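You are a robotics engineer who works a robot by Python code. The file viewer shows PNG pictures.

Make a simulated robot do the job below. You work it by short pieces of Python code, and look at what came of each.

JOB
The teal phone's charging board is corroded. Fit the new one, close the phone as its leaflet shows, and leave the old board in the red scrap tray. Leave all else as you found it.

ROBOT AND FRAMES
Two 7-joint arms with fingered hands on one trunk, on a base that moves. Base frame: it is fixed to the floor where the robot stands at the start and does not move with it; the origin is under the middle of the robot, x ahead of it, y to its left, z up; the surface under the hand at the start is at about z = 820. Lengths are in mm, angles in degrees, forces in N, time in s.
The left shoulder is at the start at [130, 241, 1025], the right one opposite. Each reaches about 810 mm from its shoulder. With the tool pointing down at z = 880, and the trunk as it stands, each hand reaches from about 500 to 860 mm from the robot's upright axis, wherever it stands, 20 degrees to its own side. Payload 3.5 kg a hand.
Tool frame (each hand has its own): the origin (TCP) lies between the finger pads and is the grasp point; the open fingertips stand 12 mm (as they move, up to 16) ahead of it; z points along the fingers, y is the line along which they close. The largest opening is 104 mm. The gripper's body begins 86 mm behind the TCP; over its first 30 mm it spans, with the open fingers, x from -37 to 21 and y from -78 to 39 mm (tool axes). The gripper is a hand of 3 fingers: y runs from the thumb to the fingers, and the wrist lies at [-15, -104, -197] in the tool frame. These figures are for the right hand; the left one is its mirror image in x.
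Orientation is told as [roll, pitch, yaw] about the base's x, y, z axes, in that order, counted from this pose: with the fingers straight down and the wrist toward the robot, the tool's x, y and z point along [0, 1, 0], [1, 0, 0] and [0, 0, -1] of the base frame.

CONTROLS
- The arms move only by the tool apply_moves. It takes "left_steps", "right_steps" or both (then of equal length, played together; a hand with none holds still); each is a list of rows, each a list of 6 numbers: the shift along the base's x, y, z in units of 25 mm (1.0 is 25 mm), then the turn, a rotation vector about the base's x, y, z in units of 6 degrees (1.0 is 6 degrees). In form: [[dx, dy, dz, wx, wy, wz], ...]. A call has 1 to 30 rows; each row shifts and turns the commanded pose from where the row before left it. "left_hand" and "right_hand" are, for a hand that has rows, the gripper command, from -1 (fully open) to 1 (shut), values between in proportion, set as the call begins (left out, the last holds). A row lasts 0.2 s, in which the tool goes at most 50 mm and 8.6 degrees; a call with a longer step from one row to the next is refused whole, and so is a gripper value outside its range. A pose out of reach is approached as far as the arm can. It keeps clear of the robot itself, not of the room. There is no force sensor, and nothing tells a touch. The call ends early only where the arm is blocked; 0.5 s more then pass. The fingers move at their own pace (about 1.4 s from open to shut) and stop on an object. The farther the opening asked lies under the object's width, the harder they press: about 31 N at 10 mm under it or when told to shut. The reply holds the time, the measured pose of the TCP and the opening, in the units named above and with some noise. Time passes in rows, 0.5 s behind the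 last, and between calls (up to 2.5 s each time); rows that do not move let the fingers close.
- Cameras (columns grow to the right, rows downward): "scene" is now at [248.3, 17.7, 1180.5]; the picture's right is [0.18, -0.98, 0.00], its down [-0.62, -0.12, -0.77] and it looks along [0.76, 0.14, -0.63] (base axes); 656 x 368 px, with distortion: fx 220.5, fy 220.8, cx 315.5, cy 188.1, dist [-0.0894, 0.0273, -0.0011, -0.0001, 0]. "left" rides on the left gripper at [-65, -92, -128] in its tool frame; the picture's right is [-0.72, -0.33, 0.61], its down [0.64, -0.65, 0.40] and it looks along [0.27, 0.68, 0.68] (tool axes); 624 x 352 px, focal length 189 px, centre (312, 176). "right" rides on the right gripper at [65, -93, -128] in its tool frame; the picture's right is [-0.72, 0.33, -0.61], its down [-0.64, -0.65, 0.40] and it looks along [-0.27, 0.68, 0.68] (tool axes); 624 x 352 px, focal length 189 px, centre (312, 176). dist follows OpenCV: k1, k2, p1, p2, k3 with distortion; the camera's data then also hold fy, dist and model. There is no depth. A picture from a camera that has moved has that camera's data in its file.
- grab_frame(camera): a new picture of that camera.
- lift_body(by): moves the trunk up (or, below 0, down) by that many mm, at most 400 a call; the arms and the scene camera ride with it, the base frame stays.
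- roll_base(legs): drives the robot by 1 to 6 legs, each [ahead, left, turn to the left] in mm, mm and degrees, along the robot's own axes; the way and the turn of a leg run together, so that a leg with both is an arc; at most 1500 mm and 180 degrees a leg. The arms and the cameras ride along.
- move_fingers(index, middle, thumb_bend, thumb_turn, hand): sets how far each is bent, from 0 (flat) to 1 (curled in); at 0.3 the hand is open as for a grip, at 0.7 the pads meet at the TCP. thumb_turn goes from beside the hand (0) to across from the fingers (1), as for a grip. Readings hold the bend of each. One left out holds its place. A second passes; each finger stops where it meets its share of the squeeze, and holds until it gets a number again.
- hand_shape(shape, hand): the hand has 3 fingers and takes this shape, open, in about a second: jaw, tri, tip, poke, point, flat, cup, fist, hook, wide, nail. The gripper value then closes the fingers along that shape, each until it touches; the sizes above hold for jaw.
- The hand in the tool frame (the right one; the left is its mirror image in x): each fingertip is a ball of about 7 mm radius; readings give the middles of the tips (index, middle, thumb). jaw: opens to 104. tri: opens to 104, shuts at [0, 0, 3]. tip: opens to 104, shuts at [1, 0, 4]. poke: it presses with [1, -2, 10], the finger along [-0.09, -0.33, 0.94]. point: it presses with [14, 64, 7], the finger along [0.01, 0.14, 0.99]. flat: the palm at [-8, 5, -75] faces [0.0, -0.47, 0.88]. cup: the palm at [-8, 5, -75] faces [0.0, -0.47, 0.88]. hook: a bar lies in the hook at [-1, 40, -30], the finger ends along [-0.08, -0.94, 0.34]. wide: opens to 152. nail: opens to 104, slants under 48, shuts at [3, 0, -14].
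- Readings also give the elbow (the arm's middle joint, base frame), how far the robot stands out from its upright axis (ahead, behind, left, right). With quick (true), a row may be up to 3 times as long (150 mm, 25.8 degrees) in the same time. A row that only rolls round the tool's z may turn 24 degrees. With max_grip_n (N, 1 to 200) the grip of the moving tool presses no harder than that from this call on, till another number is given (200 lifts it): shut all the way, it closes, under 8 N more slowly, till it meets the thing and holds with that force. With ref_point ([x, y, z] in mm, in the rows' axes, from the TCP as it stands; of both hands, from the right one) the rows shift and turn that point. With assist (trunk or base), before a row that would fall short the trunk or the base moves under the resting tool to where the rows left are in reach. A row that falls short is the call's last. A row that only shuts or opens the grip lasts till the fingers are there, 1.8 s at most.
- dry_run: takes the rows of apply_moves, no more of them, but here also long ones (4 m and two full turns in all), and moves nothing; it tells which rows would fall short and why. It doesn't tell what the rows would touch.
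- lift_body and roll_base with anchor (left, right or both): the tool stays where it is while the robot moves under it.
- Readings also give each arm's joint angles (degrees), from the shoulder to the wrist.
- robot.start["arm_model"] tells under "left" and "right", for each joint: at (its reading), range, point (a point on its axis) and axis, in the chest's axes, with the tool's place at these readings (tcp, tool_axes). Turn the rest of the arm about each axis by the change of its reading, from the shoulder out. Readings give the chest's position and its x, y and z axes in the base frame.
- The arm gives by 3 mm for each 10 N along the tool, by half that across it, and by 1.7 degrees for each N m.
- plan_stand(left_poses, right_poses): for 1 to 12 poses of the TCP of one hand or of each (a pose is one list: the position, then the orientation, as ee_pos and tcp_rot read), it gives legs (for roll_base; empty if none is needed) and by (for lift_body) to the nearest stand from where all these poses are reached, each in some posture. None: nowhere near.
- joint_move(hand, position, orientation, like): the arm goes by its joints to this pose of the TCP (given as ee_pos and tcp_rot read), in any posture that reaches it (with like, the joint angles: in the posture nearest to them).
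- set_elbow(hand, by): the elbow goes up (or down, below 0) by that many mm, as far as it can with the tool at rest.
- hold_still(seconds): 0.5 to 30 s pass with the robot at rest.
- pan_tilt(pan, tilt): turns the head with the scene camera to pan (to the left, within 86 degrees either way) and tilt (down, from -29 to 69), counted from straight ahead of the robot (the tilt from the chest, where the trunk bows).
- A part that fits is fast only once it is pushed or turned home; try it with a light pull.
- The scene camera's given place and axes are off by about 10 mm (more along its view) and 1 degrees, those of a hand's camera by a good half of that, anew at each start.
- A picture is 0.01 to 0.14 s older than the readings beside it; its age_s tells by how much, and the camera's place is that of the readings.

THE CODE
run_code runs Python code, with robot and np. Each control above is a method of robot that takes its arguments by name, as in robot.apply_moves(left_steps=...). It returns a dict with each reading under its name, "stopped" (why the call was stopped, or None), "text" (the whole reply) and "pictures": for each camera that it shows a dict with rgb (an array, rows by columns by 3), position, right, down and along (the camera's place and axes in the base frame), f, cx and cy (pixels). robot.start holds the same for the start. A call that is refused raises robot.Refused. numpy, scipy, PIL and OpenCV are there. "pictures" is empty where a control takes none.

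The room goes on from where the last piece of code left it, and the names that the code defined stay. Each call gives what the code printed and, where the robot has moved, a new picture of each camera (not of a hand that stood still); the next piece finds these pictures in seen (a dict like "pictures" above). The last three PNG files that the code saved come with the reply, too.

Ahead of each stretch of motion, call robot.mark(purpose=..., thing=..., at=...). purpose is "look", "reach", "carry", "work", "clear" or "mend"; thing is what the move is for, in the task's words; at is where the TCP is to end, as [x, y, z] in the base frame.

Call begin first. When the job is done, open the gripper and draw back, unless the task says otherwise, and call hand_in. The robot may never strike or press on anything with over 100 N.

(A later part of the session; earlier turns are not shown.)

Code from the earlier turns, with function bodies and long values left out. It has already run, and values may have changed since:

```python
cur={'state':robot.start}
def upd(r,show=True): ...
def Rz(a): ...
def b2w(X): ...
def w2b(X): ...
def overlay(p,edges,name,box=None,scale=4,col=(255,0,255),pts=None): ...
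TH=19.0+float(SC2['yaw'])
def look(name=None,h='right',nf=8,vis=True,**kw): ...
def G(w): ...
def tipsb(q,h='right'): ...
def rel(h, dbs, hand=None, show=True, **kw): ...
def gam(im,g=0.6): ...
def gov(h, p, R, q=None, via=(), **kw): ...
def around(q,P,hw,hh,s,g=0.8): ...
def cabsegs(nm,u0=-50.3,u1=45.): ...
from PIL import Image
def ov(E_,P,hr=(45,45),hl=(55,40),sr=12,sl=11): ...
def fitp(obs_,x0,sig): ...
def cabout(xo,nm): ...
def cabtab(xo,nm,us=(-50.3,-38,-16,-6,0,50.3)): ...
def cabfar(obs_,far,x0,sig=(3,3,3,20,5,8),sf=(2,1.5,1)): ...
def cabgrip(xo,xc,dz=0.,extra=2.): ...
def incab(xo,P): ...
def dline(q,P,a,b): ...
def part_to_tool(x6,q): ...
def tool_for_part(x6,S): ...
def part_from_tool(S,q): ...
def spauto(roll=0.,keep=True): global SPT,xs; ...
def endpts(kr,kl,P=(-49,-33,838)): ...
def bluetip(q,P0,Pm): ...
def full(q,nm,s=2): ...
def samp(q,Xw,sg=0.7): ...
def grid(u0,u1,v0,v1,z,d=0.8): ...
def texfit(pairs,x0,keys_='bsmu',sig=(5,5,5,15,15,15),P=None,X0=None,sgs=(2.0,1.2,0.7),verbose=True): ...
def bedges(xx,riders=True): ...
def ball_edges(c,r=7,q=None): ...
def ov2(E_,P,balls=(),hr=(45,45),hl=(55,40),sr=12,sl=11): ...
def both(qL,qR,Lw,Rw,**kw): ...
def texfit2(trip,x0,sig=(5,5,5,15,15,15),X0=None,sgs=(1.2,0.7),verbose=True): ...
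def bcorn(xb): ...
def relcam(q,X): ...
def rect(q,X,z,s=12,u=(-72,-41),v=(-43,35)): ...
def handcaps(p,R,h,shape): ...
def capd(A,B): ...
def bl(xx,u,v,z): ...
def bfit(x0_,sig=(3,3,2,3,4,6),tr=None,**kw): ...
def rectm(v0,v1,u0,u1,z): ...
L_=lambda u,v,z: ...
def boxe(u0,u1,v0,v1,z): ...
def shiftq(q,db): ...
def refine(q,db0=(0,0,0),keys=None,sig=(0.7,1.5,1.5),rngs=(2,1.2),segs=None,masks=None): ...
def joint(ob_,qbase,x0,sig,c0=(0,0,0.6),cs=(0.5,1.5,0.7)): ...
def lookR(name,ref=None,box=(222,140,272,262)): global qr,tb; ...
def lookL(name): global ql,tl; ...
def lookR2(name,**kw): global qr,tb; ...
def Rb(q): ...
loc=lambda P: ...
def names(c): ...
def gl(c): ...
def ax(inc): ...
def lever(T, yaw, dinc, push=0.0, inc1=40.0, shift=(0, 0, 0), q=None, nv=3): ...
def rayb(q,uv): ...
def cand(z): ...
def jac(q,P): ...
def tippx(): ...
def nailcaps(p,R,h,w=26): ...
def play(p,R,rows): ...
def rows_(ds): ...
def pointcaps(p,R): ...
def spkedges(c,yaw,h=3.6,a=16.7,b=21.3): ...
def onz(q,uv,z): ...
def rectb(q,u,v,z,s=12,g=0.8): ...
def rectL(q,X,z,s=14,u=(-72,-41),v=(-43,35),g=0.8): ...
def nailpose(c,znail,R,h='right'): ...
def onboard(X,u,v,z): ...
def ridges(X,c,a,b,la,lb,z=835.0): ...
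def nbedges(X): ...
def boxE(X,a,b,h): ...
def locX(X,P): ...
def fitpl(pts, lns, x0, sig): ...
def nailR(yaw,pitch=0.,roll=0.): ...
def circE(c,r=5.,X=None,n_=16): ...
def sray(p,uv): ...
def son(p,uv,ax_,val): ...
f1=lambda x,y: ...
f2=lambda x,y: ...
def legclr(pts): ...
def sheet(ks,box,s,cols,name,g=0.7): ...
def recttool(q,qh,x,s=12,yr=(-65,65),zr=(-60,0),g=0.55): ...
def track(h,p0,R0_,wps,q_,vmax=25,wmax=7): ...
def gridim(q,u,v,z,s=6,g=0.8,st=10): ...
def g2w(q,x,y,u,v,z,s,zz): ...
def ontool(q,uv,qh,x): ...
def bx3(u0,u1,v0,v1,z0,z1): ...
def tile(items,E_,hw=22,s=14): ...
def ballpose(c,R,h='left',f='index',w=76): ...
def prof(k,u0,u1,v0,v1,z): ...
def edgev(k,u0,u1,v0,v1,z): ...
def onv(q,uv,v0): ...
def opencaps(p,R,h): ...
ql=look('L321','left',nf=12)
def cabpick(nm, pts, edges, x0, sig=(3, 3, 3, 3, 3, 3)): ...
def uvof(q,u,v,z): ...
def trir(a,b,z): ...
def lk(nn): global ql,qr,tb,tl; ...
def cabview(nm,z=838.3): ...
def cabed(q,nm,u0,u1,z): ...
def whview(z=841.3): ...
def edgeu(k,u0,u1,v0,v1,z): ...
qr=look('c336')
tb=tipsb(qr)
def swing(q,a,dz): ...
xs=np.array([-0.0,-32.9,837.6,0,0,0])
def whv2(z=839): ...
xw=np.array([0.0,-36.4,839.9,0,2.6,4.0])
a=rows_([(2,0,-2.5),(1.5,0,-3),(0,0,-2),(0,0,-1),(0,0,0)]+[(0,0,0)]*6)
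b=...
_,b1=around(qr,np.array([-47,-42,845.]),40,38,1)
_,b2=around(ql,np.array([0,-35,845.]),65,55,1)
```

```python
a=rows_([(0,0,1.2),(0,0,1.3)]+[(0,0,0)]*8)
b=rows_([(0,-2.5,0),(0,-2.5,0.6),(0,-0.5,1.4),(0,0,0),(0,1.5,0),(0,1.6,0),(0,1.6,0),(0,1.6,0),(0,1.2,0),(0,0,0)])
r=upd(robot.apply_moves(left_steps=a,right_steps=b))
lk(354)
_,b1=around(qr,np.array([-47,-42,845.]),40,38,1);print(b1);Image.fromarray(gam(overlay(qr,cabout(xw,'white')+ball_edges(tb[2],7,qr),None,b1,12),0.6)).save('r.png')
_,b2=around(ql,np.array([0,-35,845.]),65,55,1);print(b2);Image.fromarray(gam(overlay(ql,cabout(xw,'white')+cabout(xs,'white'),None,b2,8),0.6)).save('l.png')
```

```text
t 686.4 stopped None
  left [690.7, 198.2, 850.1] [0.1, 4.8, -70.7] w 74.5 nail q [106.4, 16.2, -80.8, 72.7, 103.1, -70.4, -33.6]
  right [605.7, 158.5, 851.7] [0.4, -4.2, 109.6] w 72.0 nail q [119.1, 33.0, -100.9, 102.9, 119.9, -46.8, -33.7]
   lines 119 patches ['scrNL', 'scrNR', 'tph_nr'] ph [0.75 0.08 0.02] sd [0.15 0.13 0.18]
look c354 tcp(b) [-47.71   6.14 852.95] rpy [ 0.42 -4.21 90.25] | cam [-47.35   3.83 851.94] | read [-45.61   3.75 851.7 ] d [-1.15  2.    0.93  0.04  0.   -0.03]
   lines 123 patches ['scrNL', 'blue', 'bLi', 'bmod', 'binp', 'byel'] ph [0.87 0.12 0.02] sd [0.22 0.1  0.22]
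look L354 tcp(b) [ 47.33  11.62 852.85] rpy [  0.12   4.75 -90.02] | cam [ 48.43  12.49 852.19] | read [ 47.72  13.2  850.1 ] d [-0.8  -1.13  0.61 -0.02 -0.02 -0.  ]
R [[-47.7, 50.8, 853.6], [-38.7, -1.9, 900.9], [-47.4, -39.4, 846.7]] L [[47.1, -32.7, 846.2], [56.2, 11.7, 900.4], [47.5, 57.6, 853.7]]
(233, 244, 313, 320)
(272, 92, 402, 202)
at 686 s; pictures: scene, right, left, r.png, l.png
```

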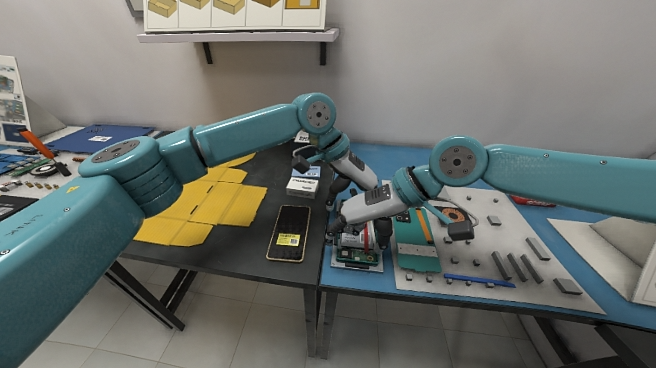

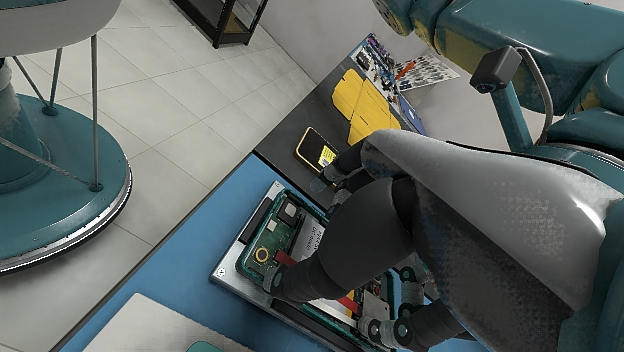

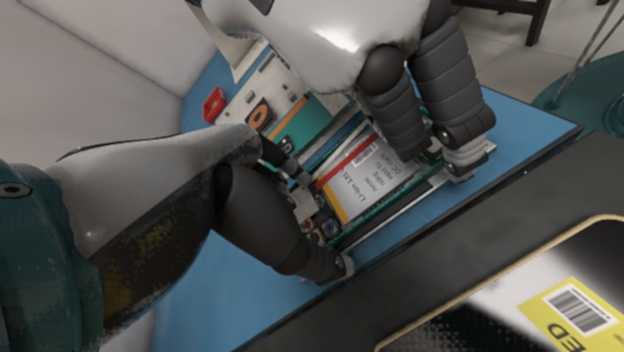

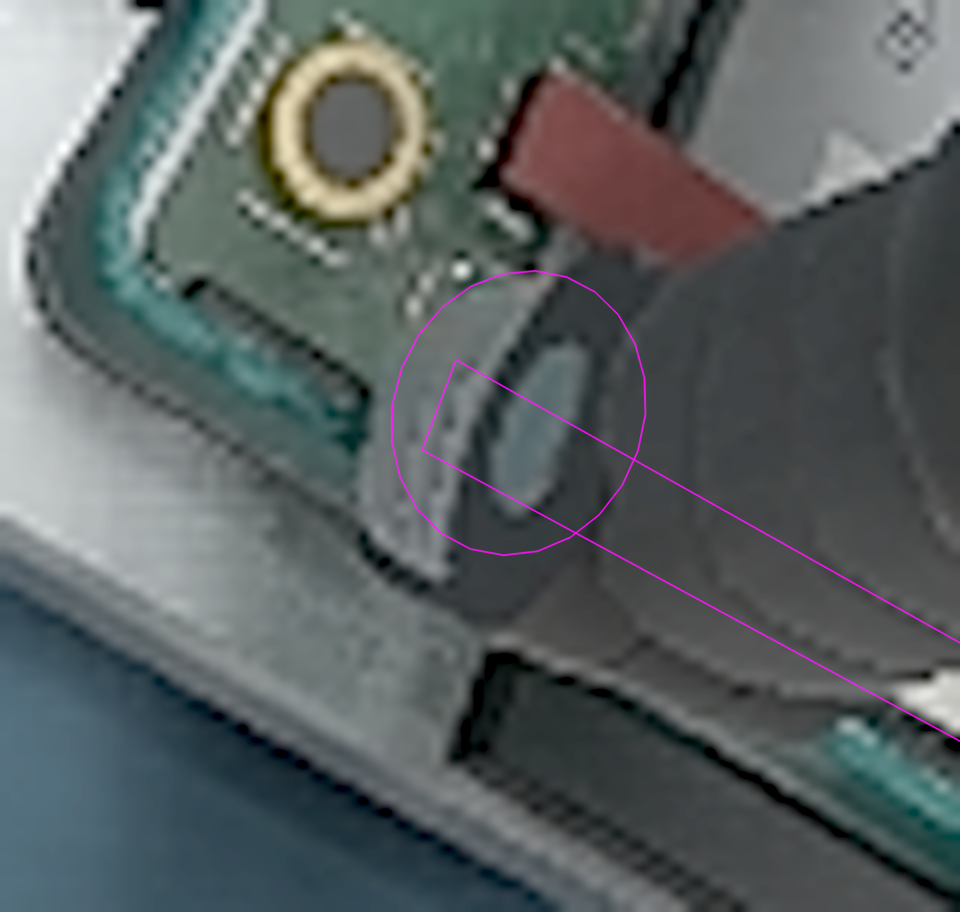

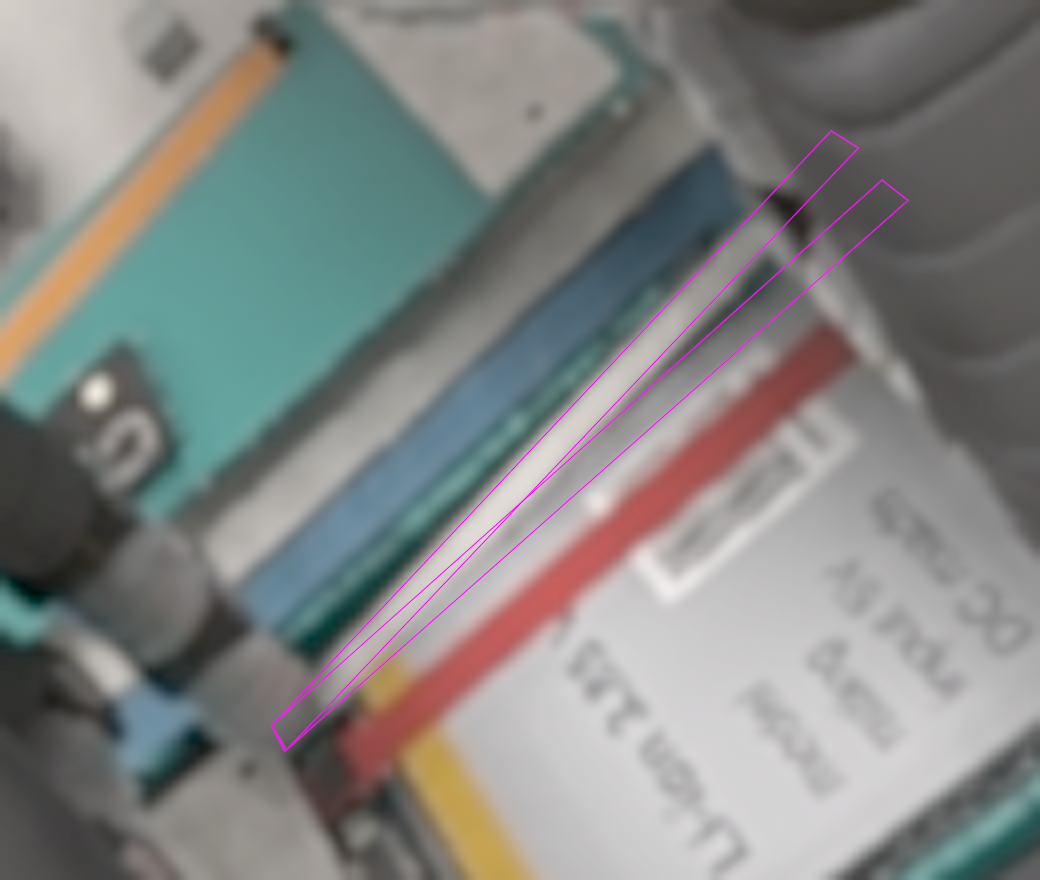

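```python
Rr=nailR(94,-4);mt=np.array([3.6,-1.1,-15.0]);pr_=b2w(np.array([-47.6,-40.0,852.5]))-Rr@mt;print(w2b(pr_))
Rw=[(qr['tcp']+Rz(TH)@np.array([0,-6,10.]),qr['Rt']),(pr_+Rz(TH)@np.array([0,8,20.]),Rr),(pr_+[0,0,10],Rr),(pr_,Rr)]
Lw=[(ql['tcp']+[0,0,6],ql['Rt'])]
r=both(ql,qr,Lw,Rw,vL=3,vR=9,wL=5,wR=5,right_hand=G(10),mark=('mend','white cable','right'));print(r['stopped'])
lk(355)
_,b1=around(qr,np.array([-47,-40,845.]),35,32,1);print(b1);Image.fromarray(gam(overlay(qr,cabout(xw,'white')+ball_edges(tb[2],7,qr)+ball_edges(tb[0],7,qr),None,b1,14),0.6)).save('r.png')
_,b2=around(ql,np.array([0,-35,845.]),65,55,1);print(b2);Image.fromarray(gam(overlay(ql,cabout(xw,'white'),None,b2,8),0.6)).save('l.png')
```

```text
[-44.16 -37.61 837.61]
t 688.7 stopped None
  left [690.7, 198.8, 857.5] [0.1, 4.8, -70.7] w 78.1 nail q [106.5, 16.1, -80.6, 72.3, 103.3, -70.8, -33.8]
  right [621.6, 118.2, 838.5] [-0.2, -4.1, 113.5] w 13.5 nail q [115.0, 39.2, -99.3, 102.4, 122.2, -51.7, -45.1]
None
   lines 170 patches ['scrNR', 'tph_nr'] ph [0.75 0.08 0.02] sd [0.14 0.1  0.14]
look c355 tcp(b) [-45.19 -38.71 838.85] rpy [-0.08 -4.11 94.12] | cam [-45.5  -38.94 838.69] | read [-43.89 -39.54 838.5 ] d [ 0.2   0.3   0.14  0.01 -0.01  0.  ]
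   lines 139 patches ['scrNL', 'blue', 'bLi', 'bmod', 'binp', 'byel'] ph [ 0.62 -0.11  0.05] sd [0.2  0.1  0.23]
look L355 tcp(b) [ 47.17  12.68 858.9 ] rpy [  0.11   4.79 -90.05] | cam [ 48.31  13.94 857.36] | read [ 47.92  13.77 857.5 ] d [-0.7  -1.64  1.53  0.   -0.01  0.04]
R [[-48.7, -28.0, 853.6], [-35.6, -45.5, 885.9], [-45.9, -55.9, 852.9]] L [[47.2, -32.6, 850.2], [56.1, 12.7, 906.5], [47.4, 58.7, 859.7]]
(270, 186, 340, 250)
(274, 94, 404, 204)
at 689 s; pictures: scene, right, left, r.png, l.png
```

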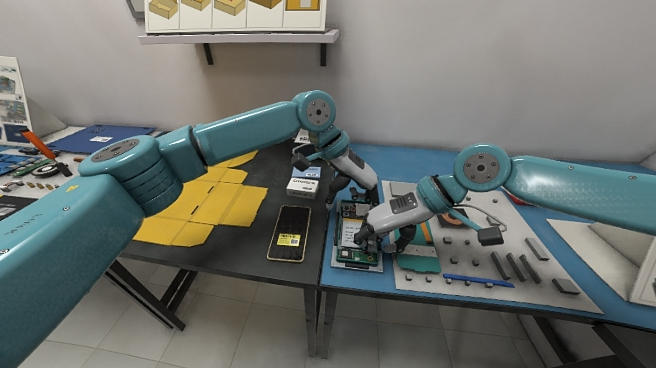

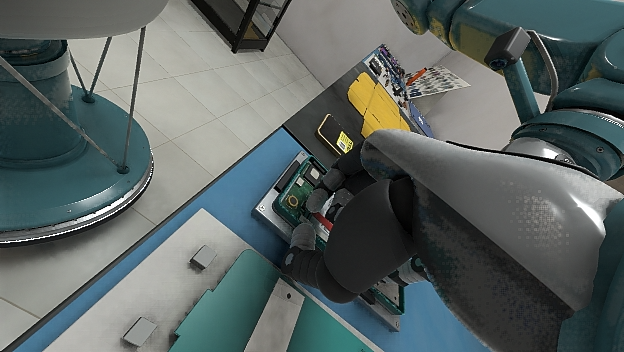

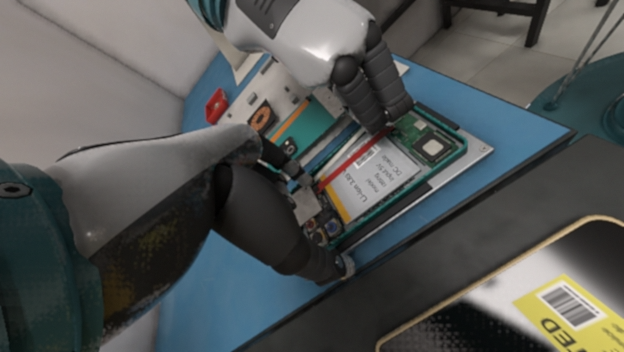

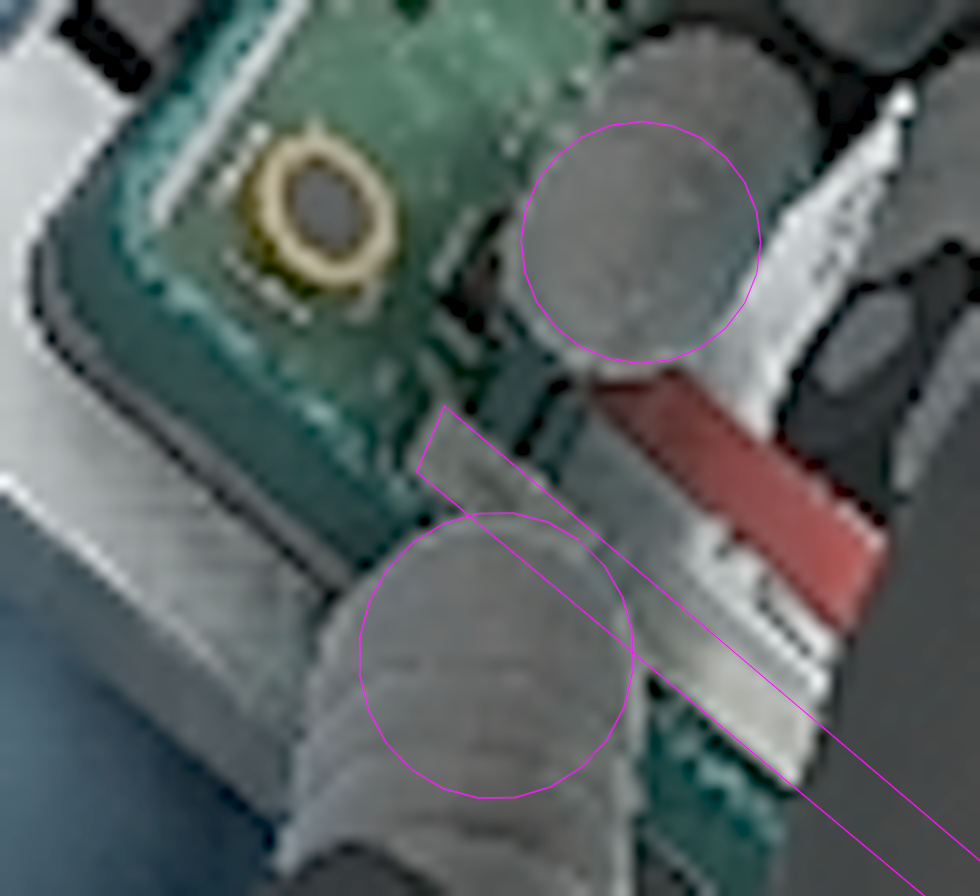

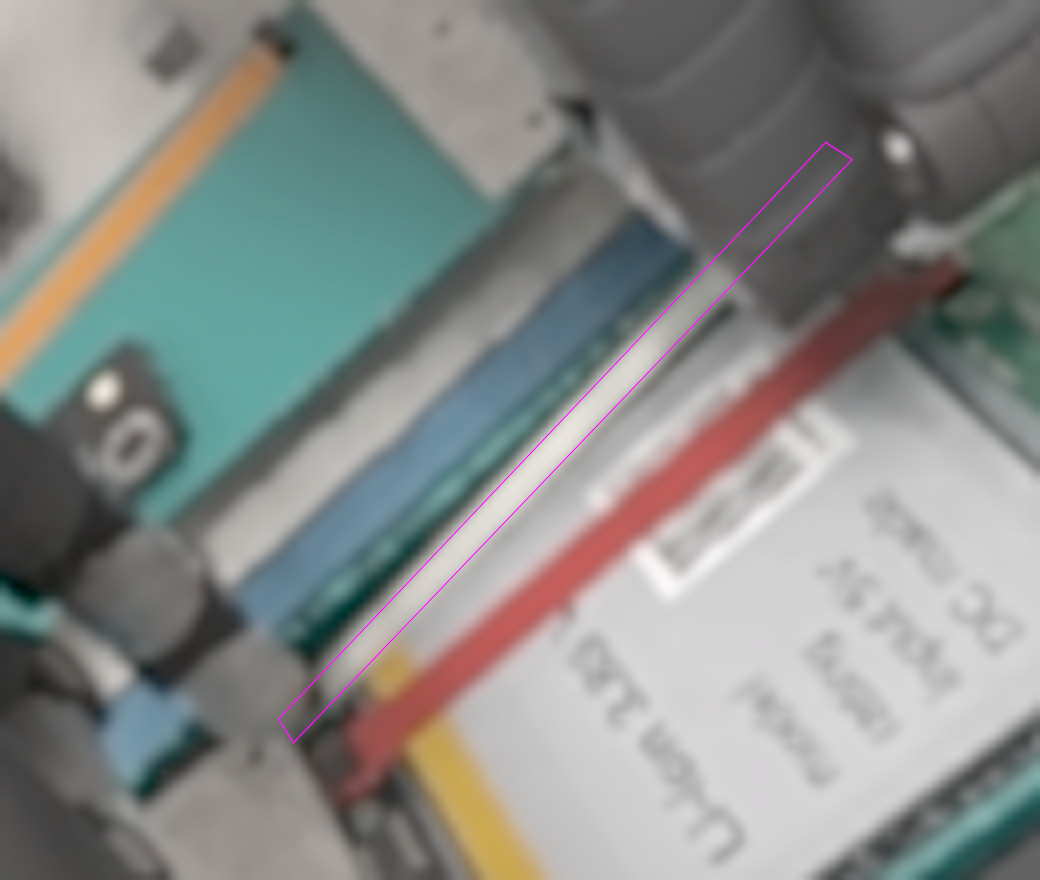

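```python
rel('right',[(0.6,0.7,-1.8),(0.4,0.4,-1.7),(0,0,-0.9),(0,0,0)])
qr=look('c356',nf=12);tb=tipsb(qr);print(tb)
_,b1=around(qr,np.array([-47,-40,845.]),35,32,1);print(b1);Image.fromarray(gam(overlay(qr,cabout(xw,'white')+ball_edges(tb[2],7,qr)+ball_edges(tb[0],7,qr),None,b1,14),0.6)).save('r.png')
```

```text
t 689.7 stop None [-42.23 -36.31 834.1 ] [-0.2, -4.1, 113.5] w 9.5 [[3.3, 12.4, -14.0], [-8.8, -4.5, -47.7], [2.7, -13.3, -15.0]]
   lines 173 patches ['scrNR', 'tph_nr'] ph [0.75 0.08 0.02] sd [0.14 0.1  0.15]
look c356 tcp(b) [-43.17 -35.9  833.65] rpy [-0.15 -4.06 94.14] | cam [-42.22 -37.57 833.68] | read [-42.23 -36.31 834.1 ] d [-1.46  1.17 -0.13  0.05  0.02 -0.03]
[[-47.32 -24.79 848.48]
 [-33.95 -43.12 880.93]
 [-44.87 -50.39 847.66]]
(271, 185, 341, 249)
at 690 s; pictures: scene, right, r.png
```

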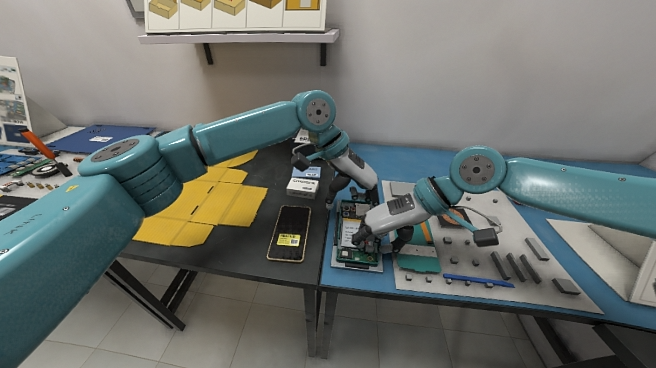

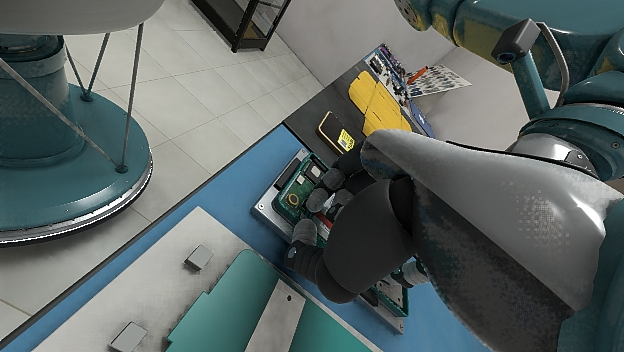

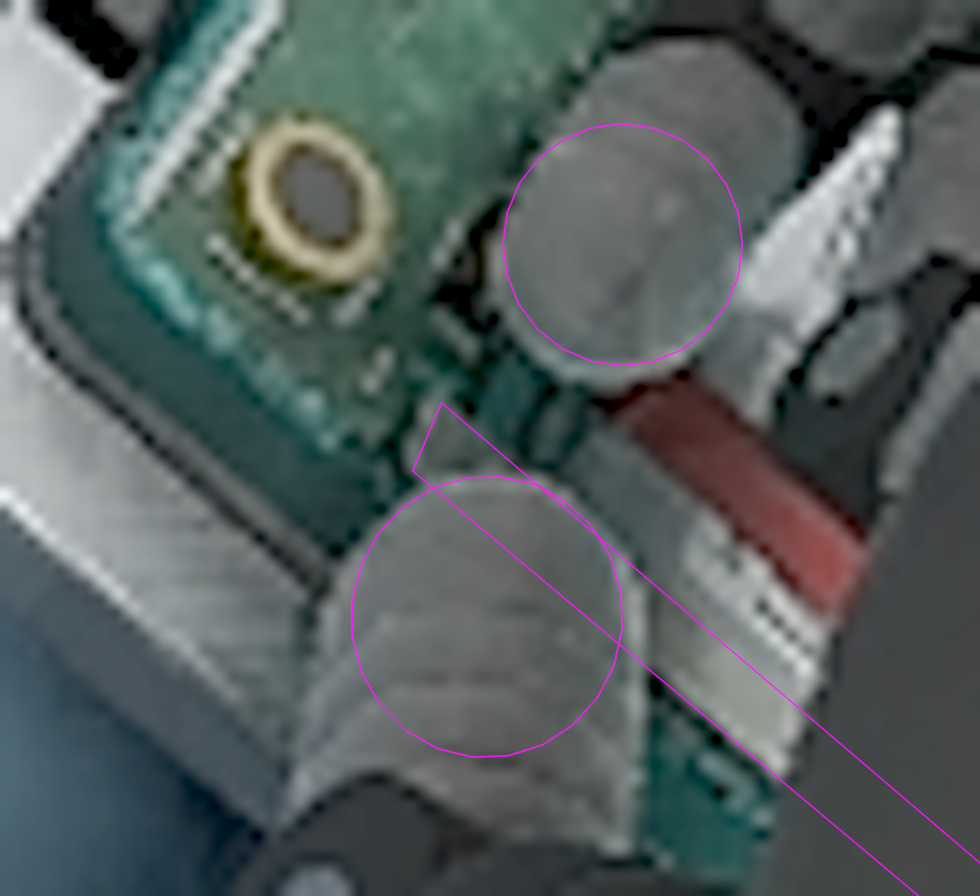

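```python
rel('right',[(-0.5,-1.0,0.4),(-0.4,-0.9,0.4),(0,0,0)])
qr=look('c357',nf=12);tb=tipsb(qr);print(tb)
```

```text
t 690.4 stop None [-43.4  -38.12 833.8 ] [-0.2, -4.1, 113.4] w 10.3 [[3.3, 12.4, -14.0], [-8.8, -4.5, -47.7], [2.7, -13.3, -15.0]]
   lines 173 patches ['scrNR', 'tph_nr'] ph [0.75 0.08 0.02] sd [0.14 0.1  0.14]
look c357 tcp(b) [-44.16 -37.1  834.92] rpy [-0.17 -4.06 94.12] | cam [-43.56 -37.42 834.49] | read [-43.4  -38.12 833.8 ] d [-0.68  0.08  0.4   0.02  0.01 -0.02]
[[-48.31 -26.   849.75]
 [-34.96 -44.33 882.21]
 [-45.86 -51.59 848.93]]
at 690 s; pictures: scene
```

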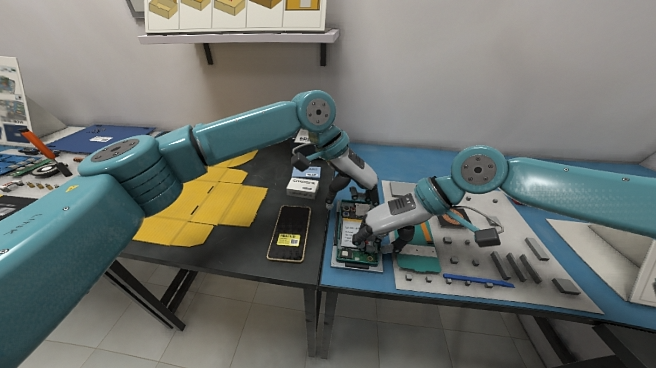

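```python
rel('right',[(0,-0.3,-0.6),(0,0,0)],show=False)
rel('right',[(0,0,0)]*4,hand=1,max_grip_n=3)
lk(358)
_,b1=around(qr,np.array([-47,-40,845.]),35,32,1);print(b1);Image.fromarray(gam(overlay(qr,cabout(xw,'white'),None,b1,14),0.6)).save('r.png')
_,b2=around(ql,np.array([0,-35,845.]),65,55,1);print(b2);Image.fromarray(gam(overlay(ql,cabout(xw,'white'),None,b2,8),0.6)).save('l.png')
```

```text
t 692.4 stop None [-42.05 -38.81 833.3 ] [-0.2, -4.1, 113.4] w 0.0 [[3.9, 6.3, -13.9], [-9.0, -4.1, -51.3], [2.8, -7.0, -16.6]]
   lines 174 patches ['scrNR', 'tph_nr'] ph [0.75 0.08 0.02] sd [0.14 0.1  0.14]
look c358 tcp(b) [-43.97 -38.14 833.86] rpy [-0.19 -4.02 94.12] | cam [-43.95 -38.   834.24] | read [-42.05 -38.81 833.3 ] d [ 0.05 -0.16 -0.4   0.01  0.    0.01]
   lines 143 patches ['scrNL', 'blue', 'bLi', 'bmod', 'binp', 'byel'] ph [ 0.37 -0.52  0.08] sd [0.2  0.1  0.23]
look L358 tcp(b) [ 47.45  12.64 858.84] rpy [  0.14   4.77 -90.04] | cam [ 48.44  13.9  857.58] | read [ 48.05  13.83 857.6 ] d [-0.61 -1.55  1.22 -0.01 -0.03  0.03]
R [[-48.3, -33.1, 848.2], [-34.6, -45.2, 884.8], [-46.2, -46.5, 849.9]] L [[47.5, -32.6, 850.2], [56.3, 12.7, 906.4], [47.7, 58.6, 859.7]]
(272, 183, 342, 247)
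(274, 94, 404, 204)
at 692 s; pictures: scene, right, r.png, l.png
```

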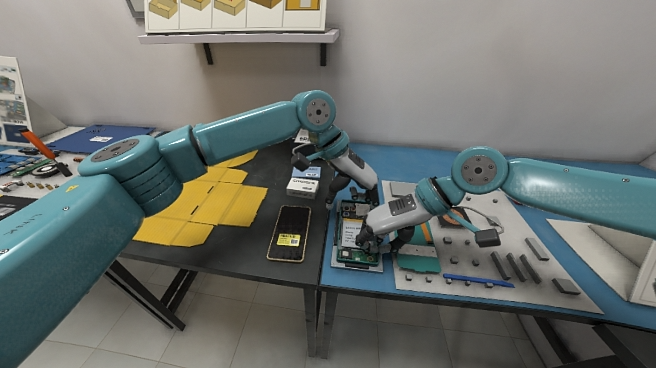

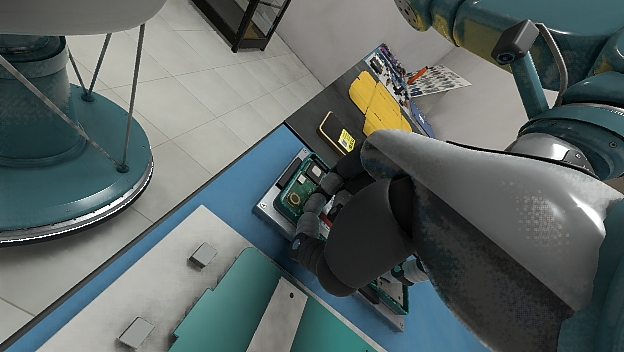

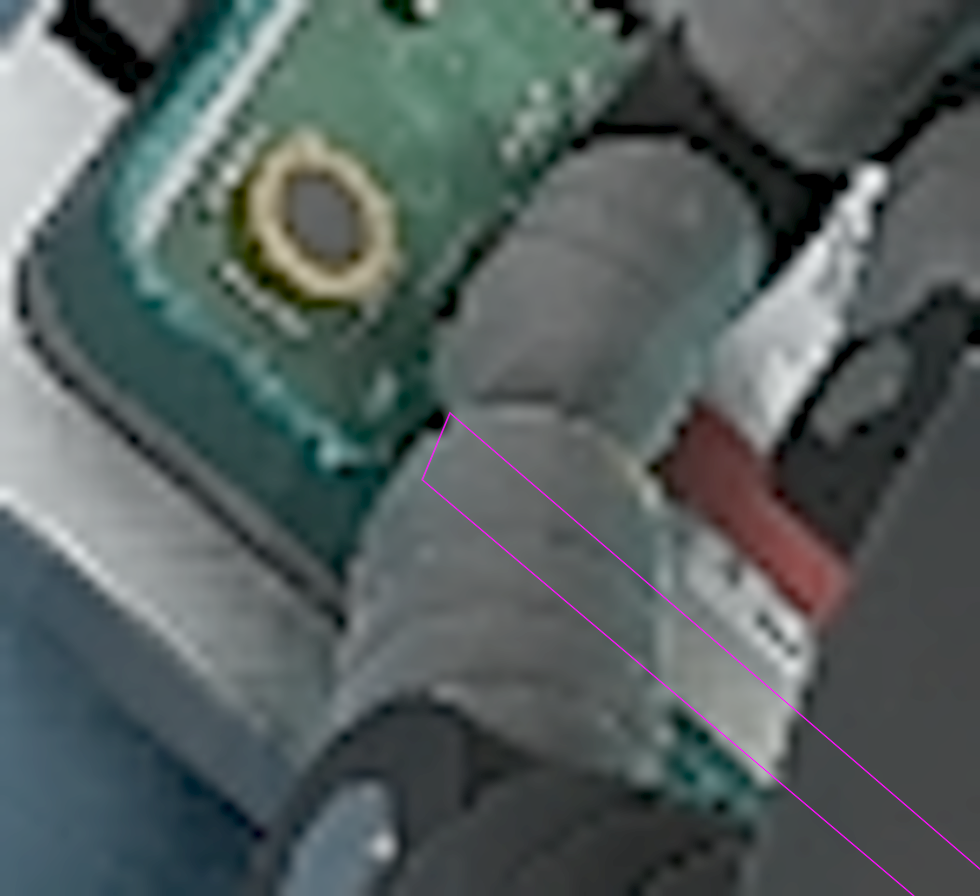

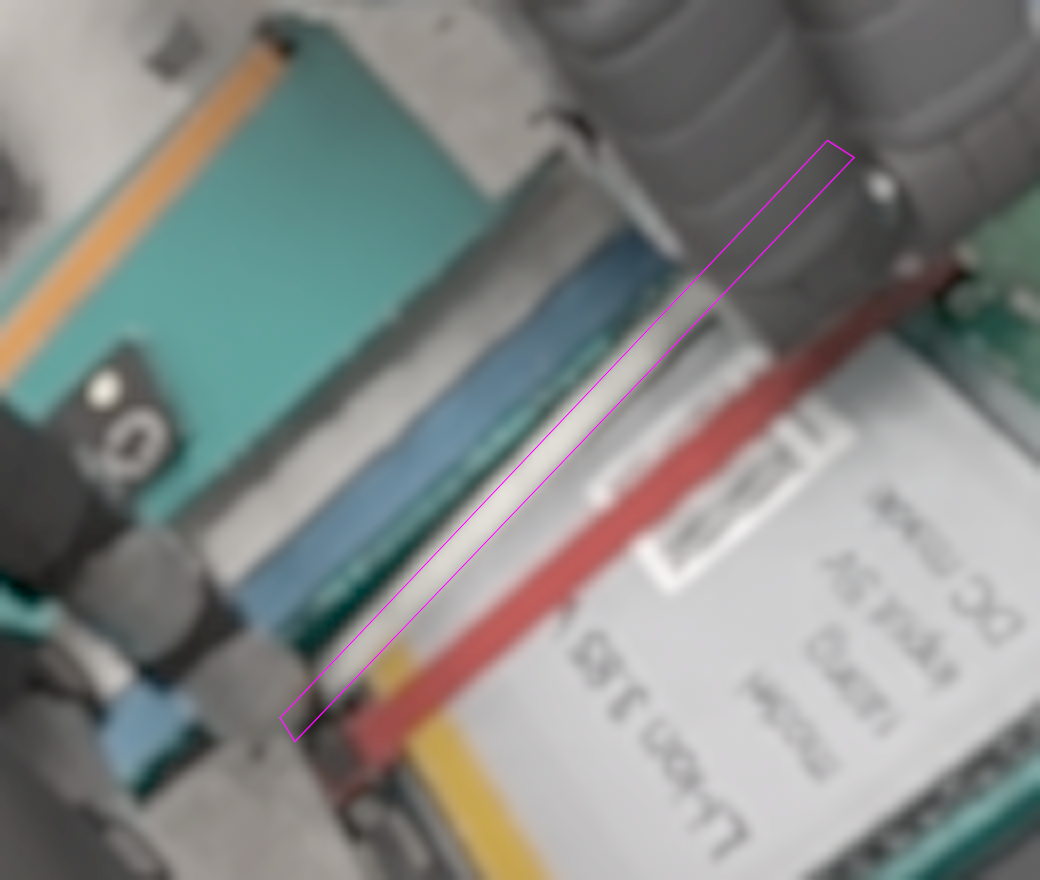

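```python
rel('right',[(0,0,0)],hand=G(10))
Rr=nailR(94,-7);mt=np.array([3.6,-1.1,-15.0]);m0=w2b(qr['tcp']+qr['Rt']@mt);print(m0)
pr_=b2w(np.array([-47.6,-41.0,m0[2]-1.7]))-Rr@mt
gov('right',pr_,Rr,qr,vmax=1.5,wmax=2,mark=('mend','white cable'))
qr=look('c359',nf=12);tb=tipsb(qr);print(tb,w2b(qr['tcp']+qr['Rt']@mt))
```

```text
t 693.5 stop None [-42.05 -38.81 833.4 ] [-0.2, -4.1, 113.4] w 10.2 [[3.1, 11.7, -13.0], [-7.7, -4.5, -47.7], [3.0, -12.7, -14.5]]
[-47.45 -40.54 848.73]
t 694.2 [-42.16 -40.04 831.1 ] [0.0, -7.3, 113.4] w 10.4 [[3.1, 11.7, -13.0], [-8.1, -4.5, -47.0], [3.0, -12.7, -14.5]] [0.74, 0.93, 0.5, 1.0]
   lines 175 patches ['scrNR', 'tph_nr'] ph [0.75 0.08 0.02] sd [0.13 0.09 0.13]
look c359 tcp(b) [-44.05 -37.34 832.55] rpy [ 0.   -7.28 94.05] | cam [-43.68 -40.11 833.1 ] | read [-42.16 -40.04 831.1 ] d [-1.28  2.45 -0.6   0.02  0.01 -0.02]
[[-47.85 -27.62 846.92]
 [-35.24 -47.16 878.6 ]
 [-46.03 -51.95 845.32]] [-47.43 -40.58 847.29]
at 694 s; pictures: scene, right
```

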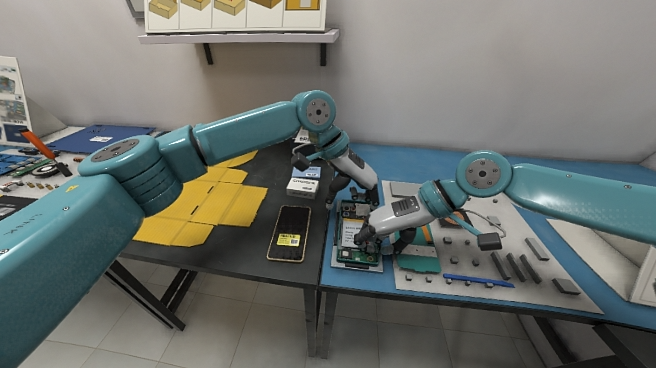

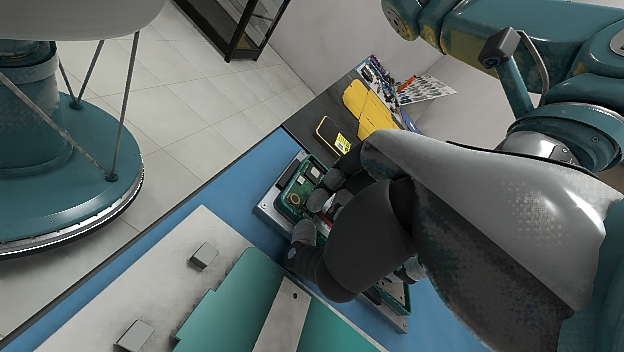

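```python
rel('right',[(0,0,0)]*5,hand=1,max_grip_n=1.5)
lk(360)
_,b1=around(qr,np.array([-47,-40,845.]),35,32,1);print(b1);Image.fromarray(gam(overlay(qr,cabout(xw,'white'),None,b1,14),0.6)).save('r.png')
_,b2=around(ql,np.array([0,-35,845.]),65,55,1);print(b2);Image.fromarray(gam(overlay(ql,cabout(xw,'white'),None,b2,8),0.6)).save('l.png')
```

```text
t 695.8 stop None [-42.15 -39.72 831.  ] [0.0, -7.3, 113.4] w 3.6 [[2.9, 8.2, -12.9], [-8.3, -4.5, -50.0], [2.6, -11.0, -15.1]]
   lines 174 patches ['scrNR', 'tph_nr'] ph [0.75 0.08 0.02] sd [0.13 0.09 0.16]
look c360 tcp(b) [-44.03 -36.97 832.57] rpy [-0.   -7.26 94.02] | cam [-43.69 -39.78 833.11] | read [-42.15 -39.72 831.  ] d [-1.23  2.44 -0.64  0.06  0.02 -0.02]
   lines 145 patches ['scrNL', 'blue', 'bLi', 'bmod', 'binp', 'byel'] ph [ 0.34 -0.52  0.09] sd [0.2  0.11 0.23]
look L360 tcp(b) [ 47.46  12.79 858.81] rpy [  0.15   4.74 -90.04] | cam [ 48.38  14.01 857.49] | read [ 48.08  13.93 857.6 ] d [-0.59 -1.46  1.24 -0.02 -0.04  0.04]
R [[-47.4, -30.7, 846.4], [-35.0, -47.1, 881.6], [-45.7, -49.9, 846.2]] L [[47.5, -32.4, 850.1], [56.3, 12.8, 906.4], [47.7, 58.8, 859.6]]
(273, 183, 343, 247)
(274, 94, 404, 204)
at 696 s; pictures: scene, right, r.png, l.png
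```

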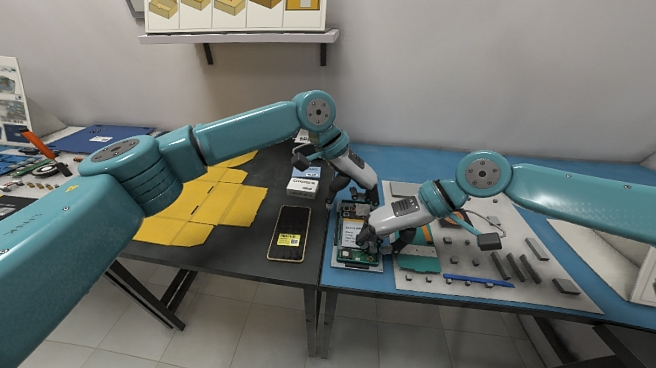

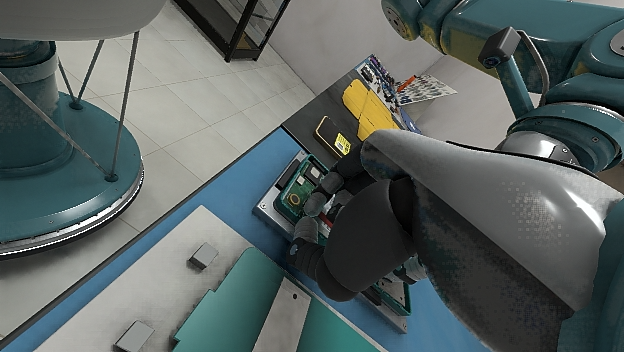

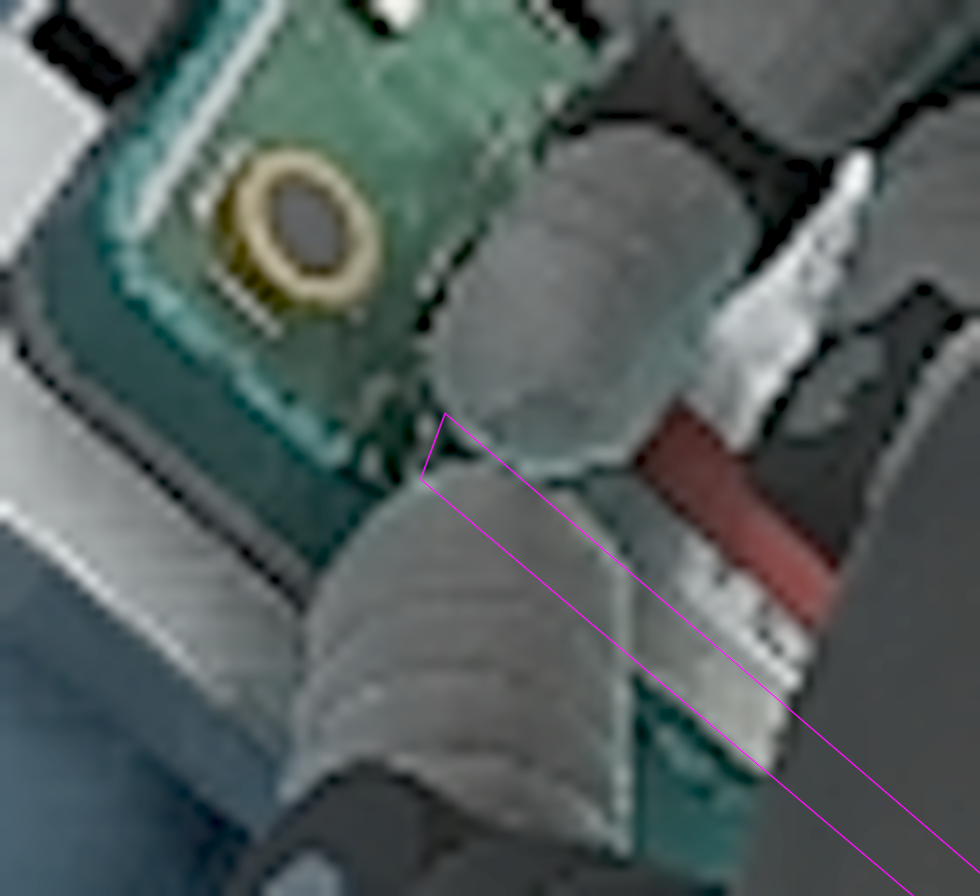

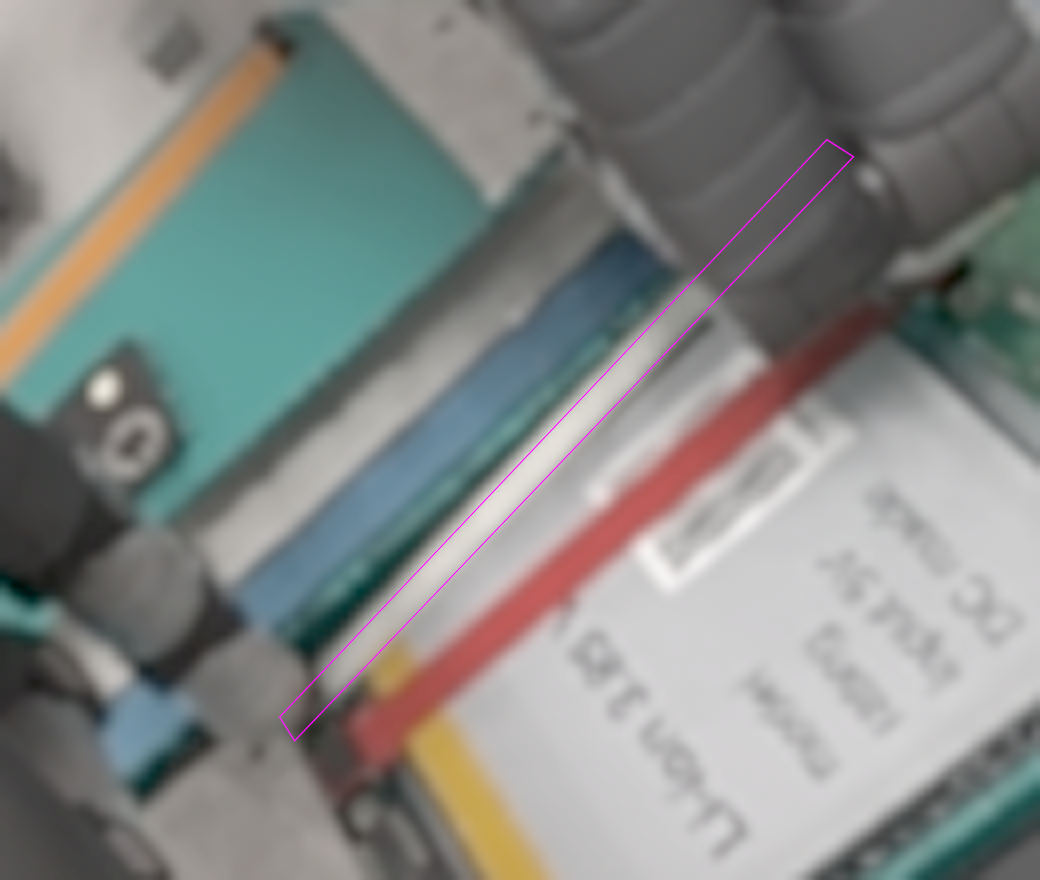

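```python
robot.mark(purpose='mend',thing='white cable',at=[float(x) for x in b2w(w2b(qr['tcp'])+[0,0,2.5])])
for i in range(4):
    rel('right',[(0,0,0.9 if i==0 else 0.6)])
    s=cur['state']
    if s['right_width']<2.4: break
lk(361)
_,b1=around(qr,np.array([-47,-40,845.]),35,32,1);print(b1);Image.fromarray(gam(overlay(qr,cabout(xw,'white'),None,b1,14),0.6)).save('r.png')
_,b2=around(ql,np.array([0,-35,845.]),65,55,1);print(b2);Image.fromarray(gam(overlay(ql,cabout(xw,'white'),None,b2,8),0.6)).save('l.png')
```

```text
t 696.3 stop None [-42.6  -39.78 831.1 ] [0.0, -7.2, 113.4] w 3.6 [[2.9, 8.2, -12.9], [-8.3, -4.5, -50.0], [2.6, -11.0, -15.1]]
t 696.5 stop None [-43.56 -38.28 831.5 ] [0.0, -7.2, 113.4] w 3.6 [[2.9, 8.2, -12.9], [-8.3, -4.5, -50.0], [2.6, -11.0, -15.1]]
t 697.0 stop None [-42.3  -38.61 834.1 ] [0.1, -7.3, 113.4] w 3.0 [[2.9, 8.2, -12.9], [-8.3, -4.5, -50.0], [2.6, -11.0, -15.1]]
t 697.3 stop None [-42.26 -38.52 834.2 ] [0.1, -7.3, 113.4] w 2.8 [[3.7, 7.0, -13.0], [-8.3, -4.5, -50.0], [2.6, -11.0, -15.1]]
   lines 171 patches ['scrNR', 'tph_nr'] ph [0.75 0.08 0.02] sd [0.13 0.1  0.21]
look c361 tcp(b) [-44.48 -36.96 834.7 ] rpy [ 0.09 -7.19 94.07] | cam [-45.15 -37.3  833.21] | read [-42.26 -38.52 834.2 ] d [ 0.48  0.48  1.42  0.04  0.02 -0.04]
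   lines 141 patches ['scrNL', 'blue', 'bLi', 'bmod', 'binp', 'byel'] ph [ 0.3  -0.93  0.16] sd [0.2  0.11 0.23]
look L361 tcp(b) [ 47.51  12.72 858.67] rpy [  0.13   4.74 -90.04] | cam [ 48.46  13.98 857.48] | read [ 48.14  13.8  857.6 ] d [-0.58 -1.48  1.11 -0.04 -0.03  0.04]
R [[-48.5, -31.9, 848.5], [-35.4, -47.1, 883.7], [-46.1, -49.9, 848.3]] L [[47.6, -32.5, 850.0], [56.4, 12.8, 906.3], [47.7, 58.7, 859.5]]
(272, 185, 342, 249)
(274, 94, 404, 204)
at 697 s; pictures: scene, r.png, l.png
```

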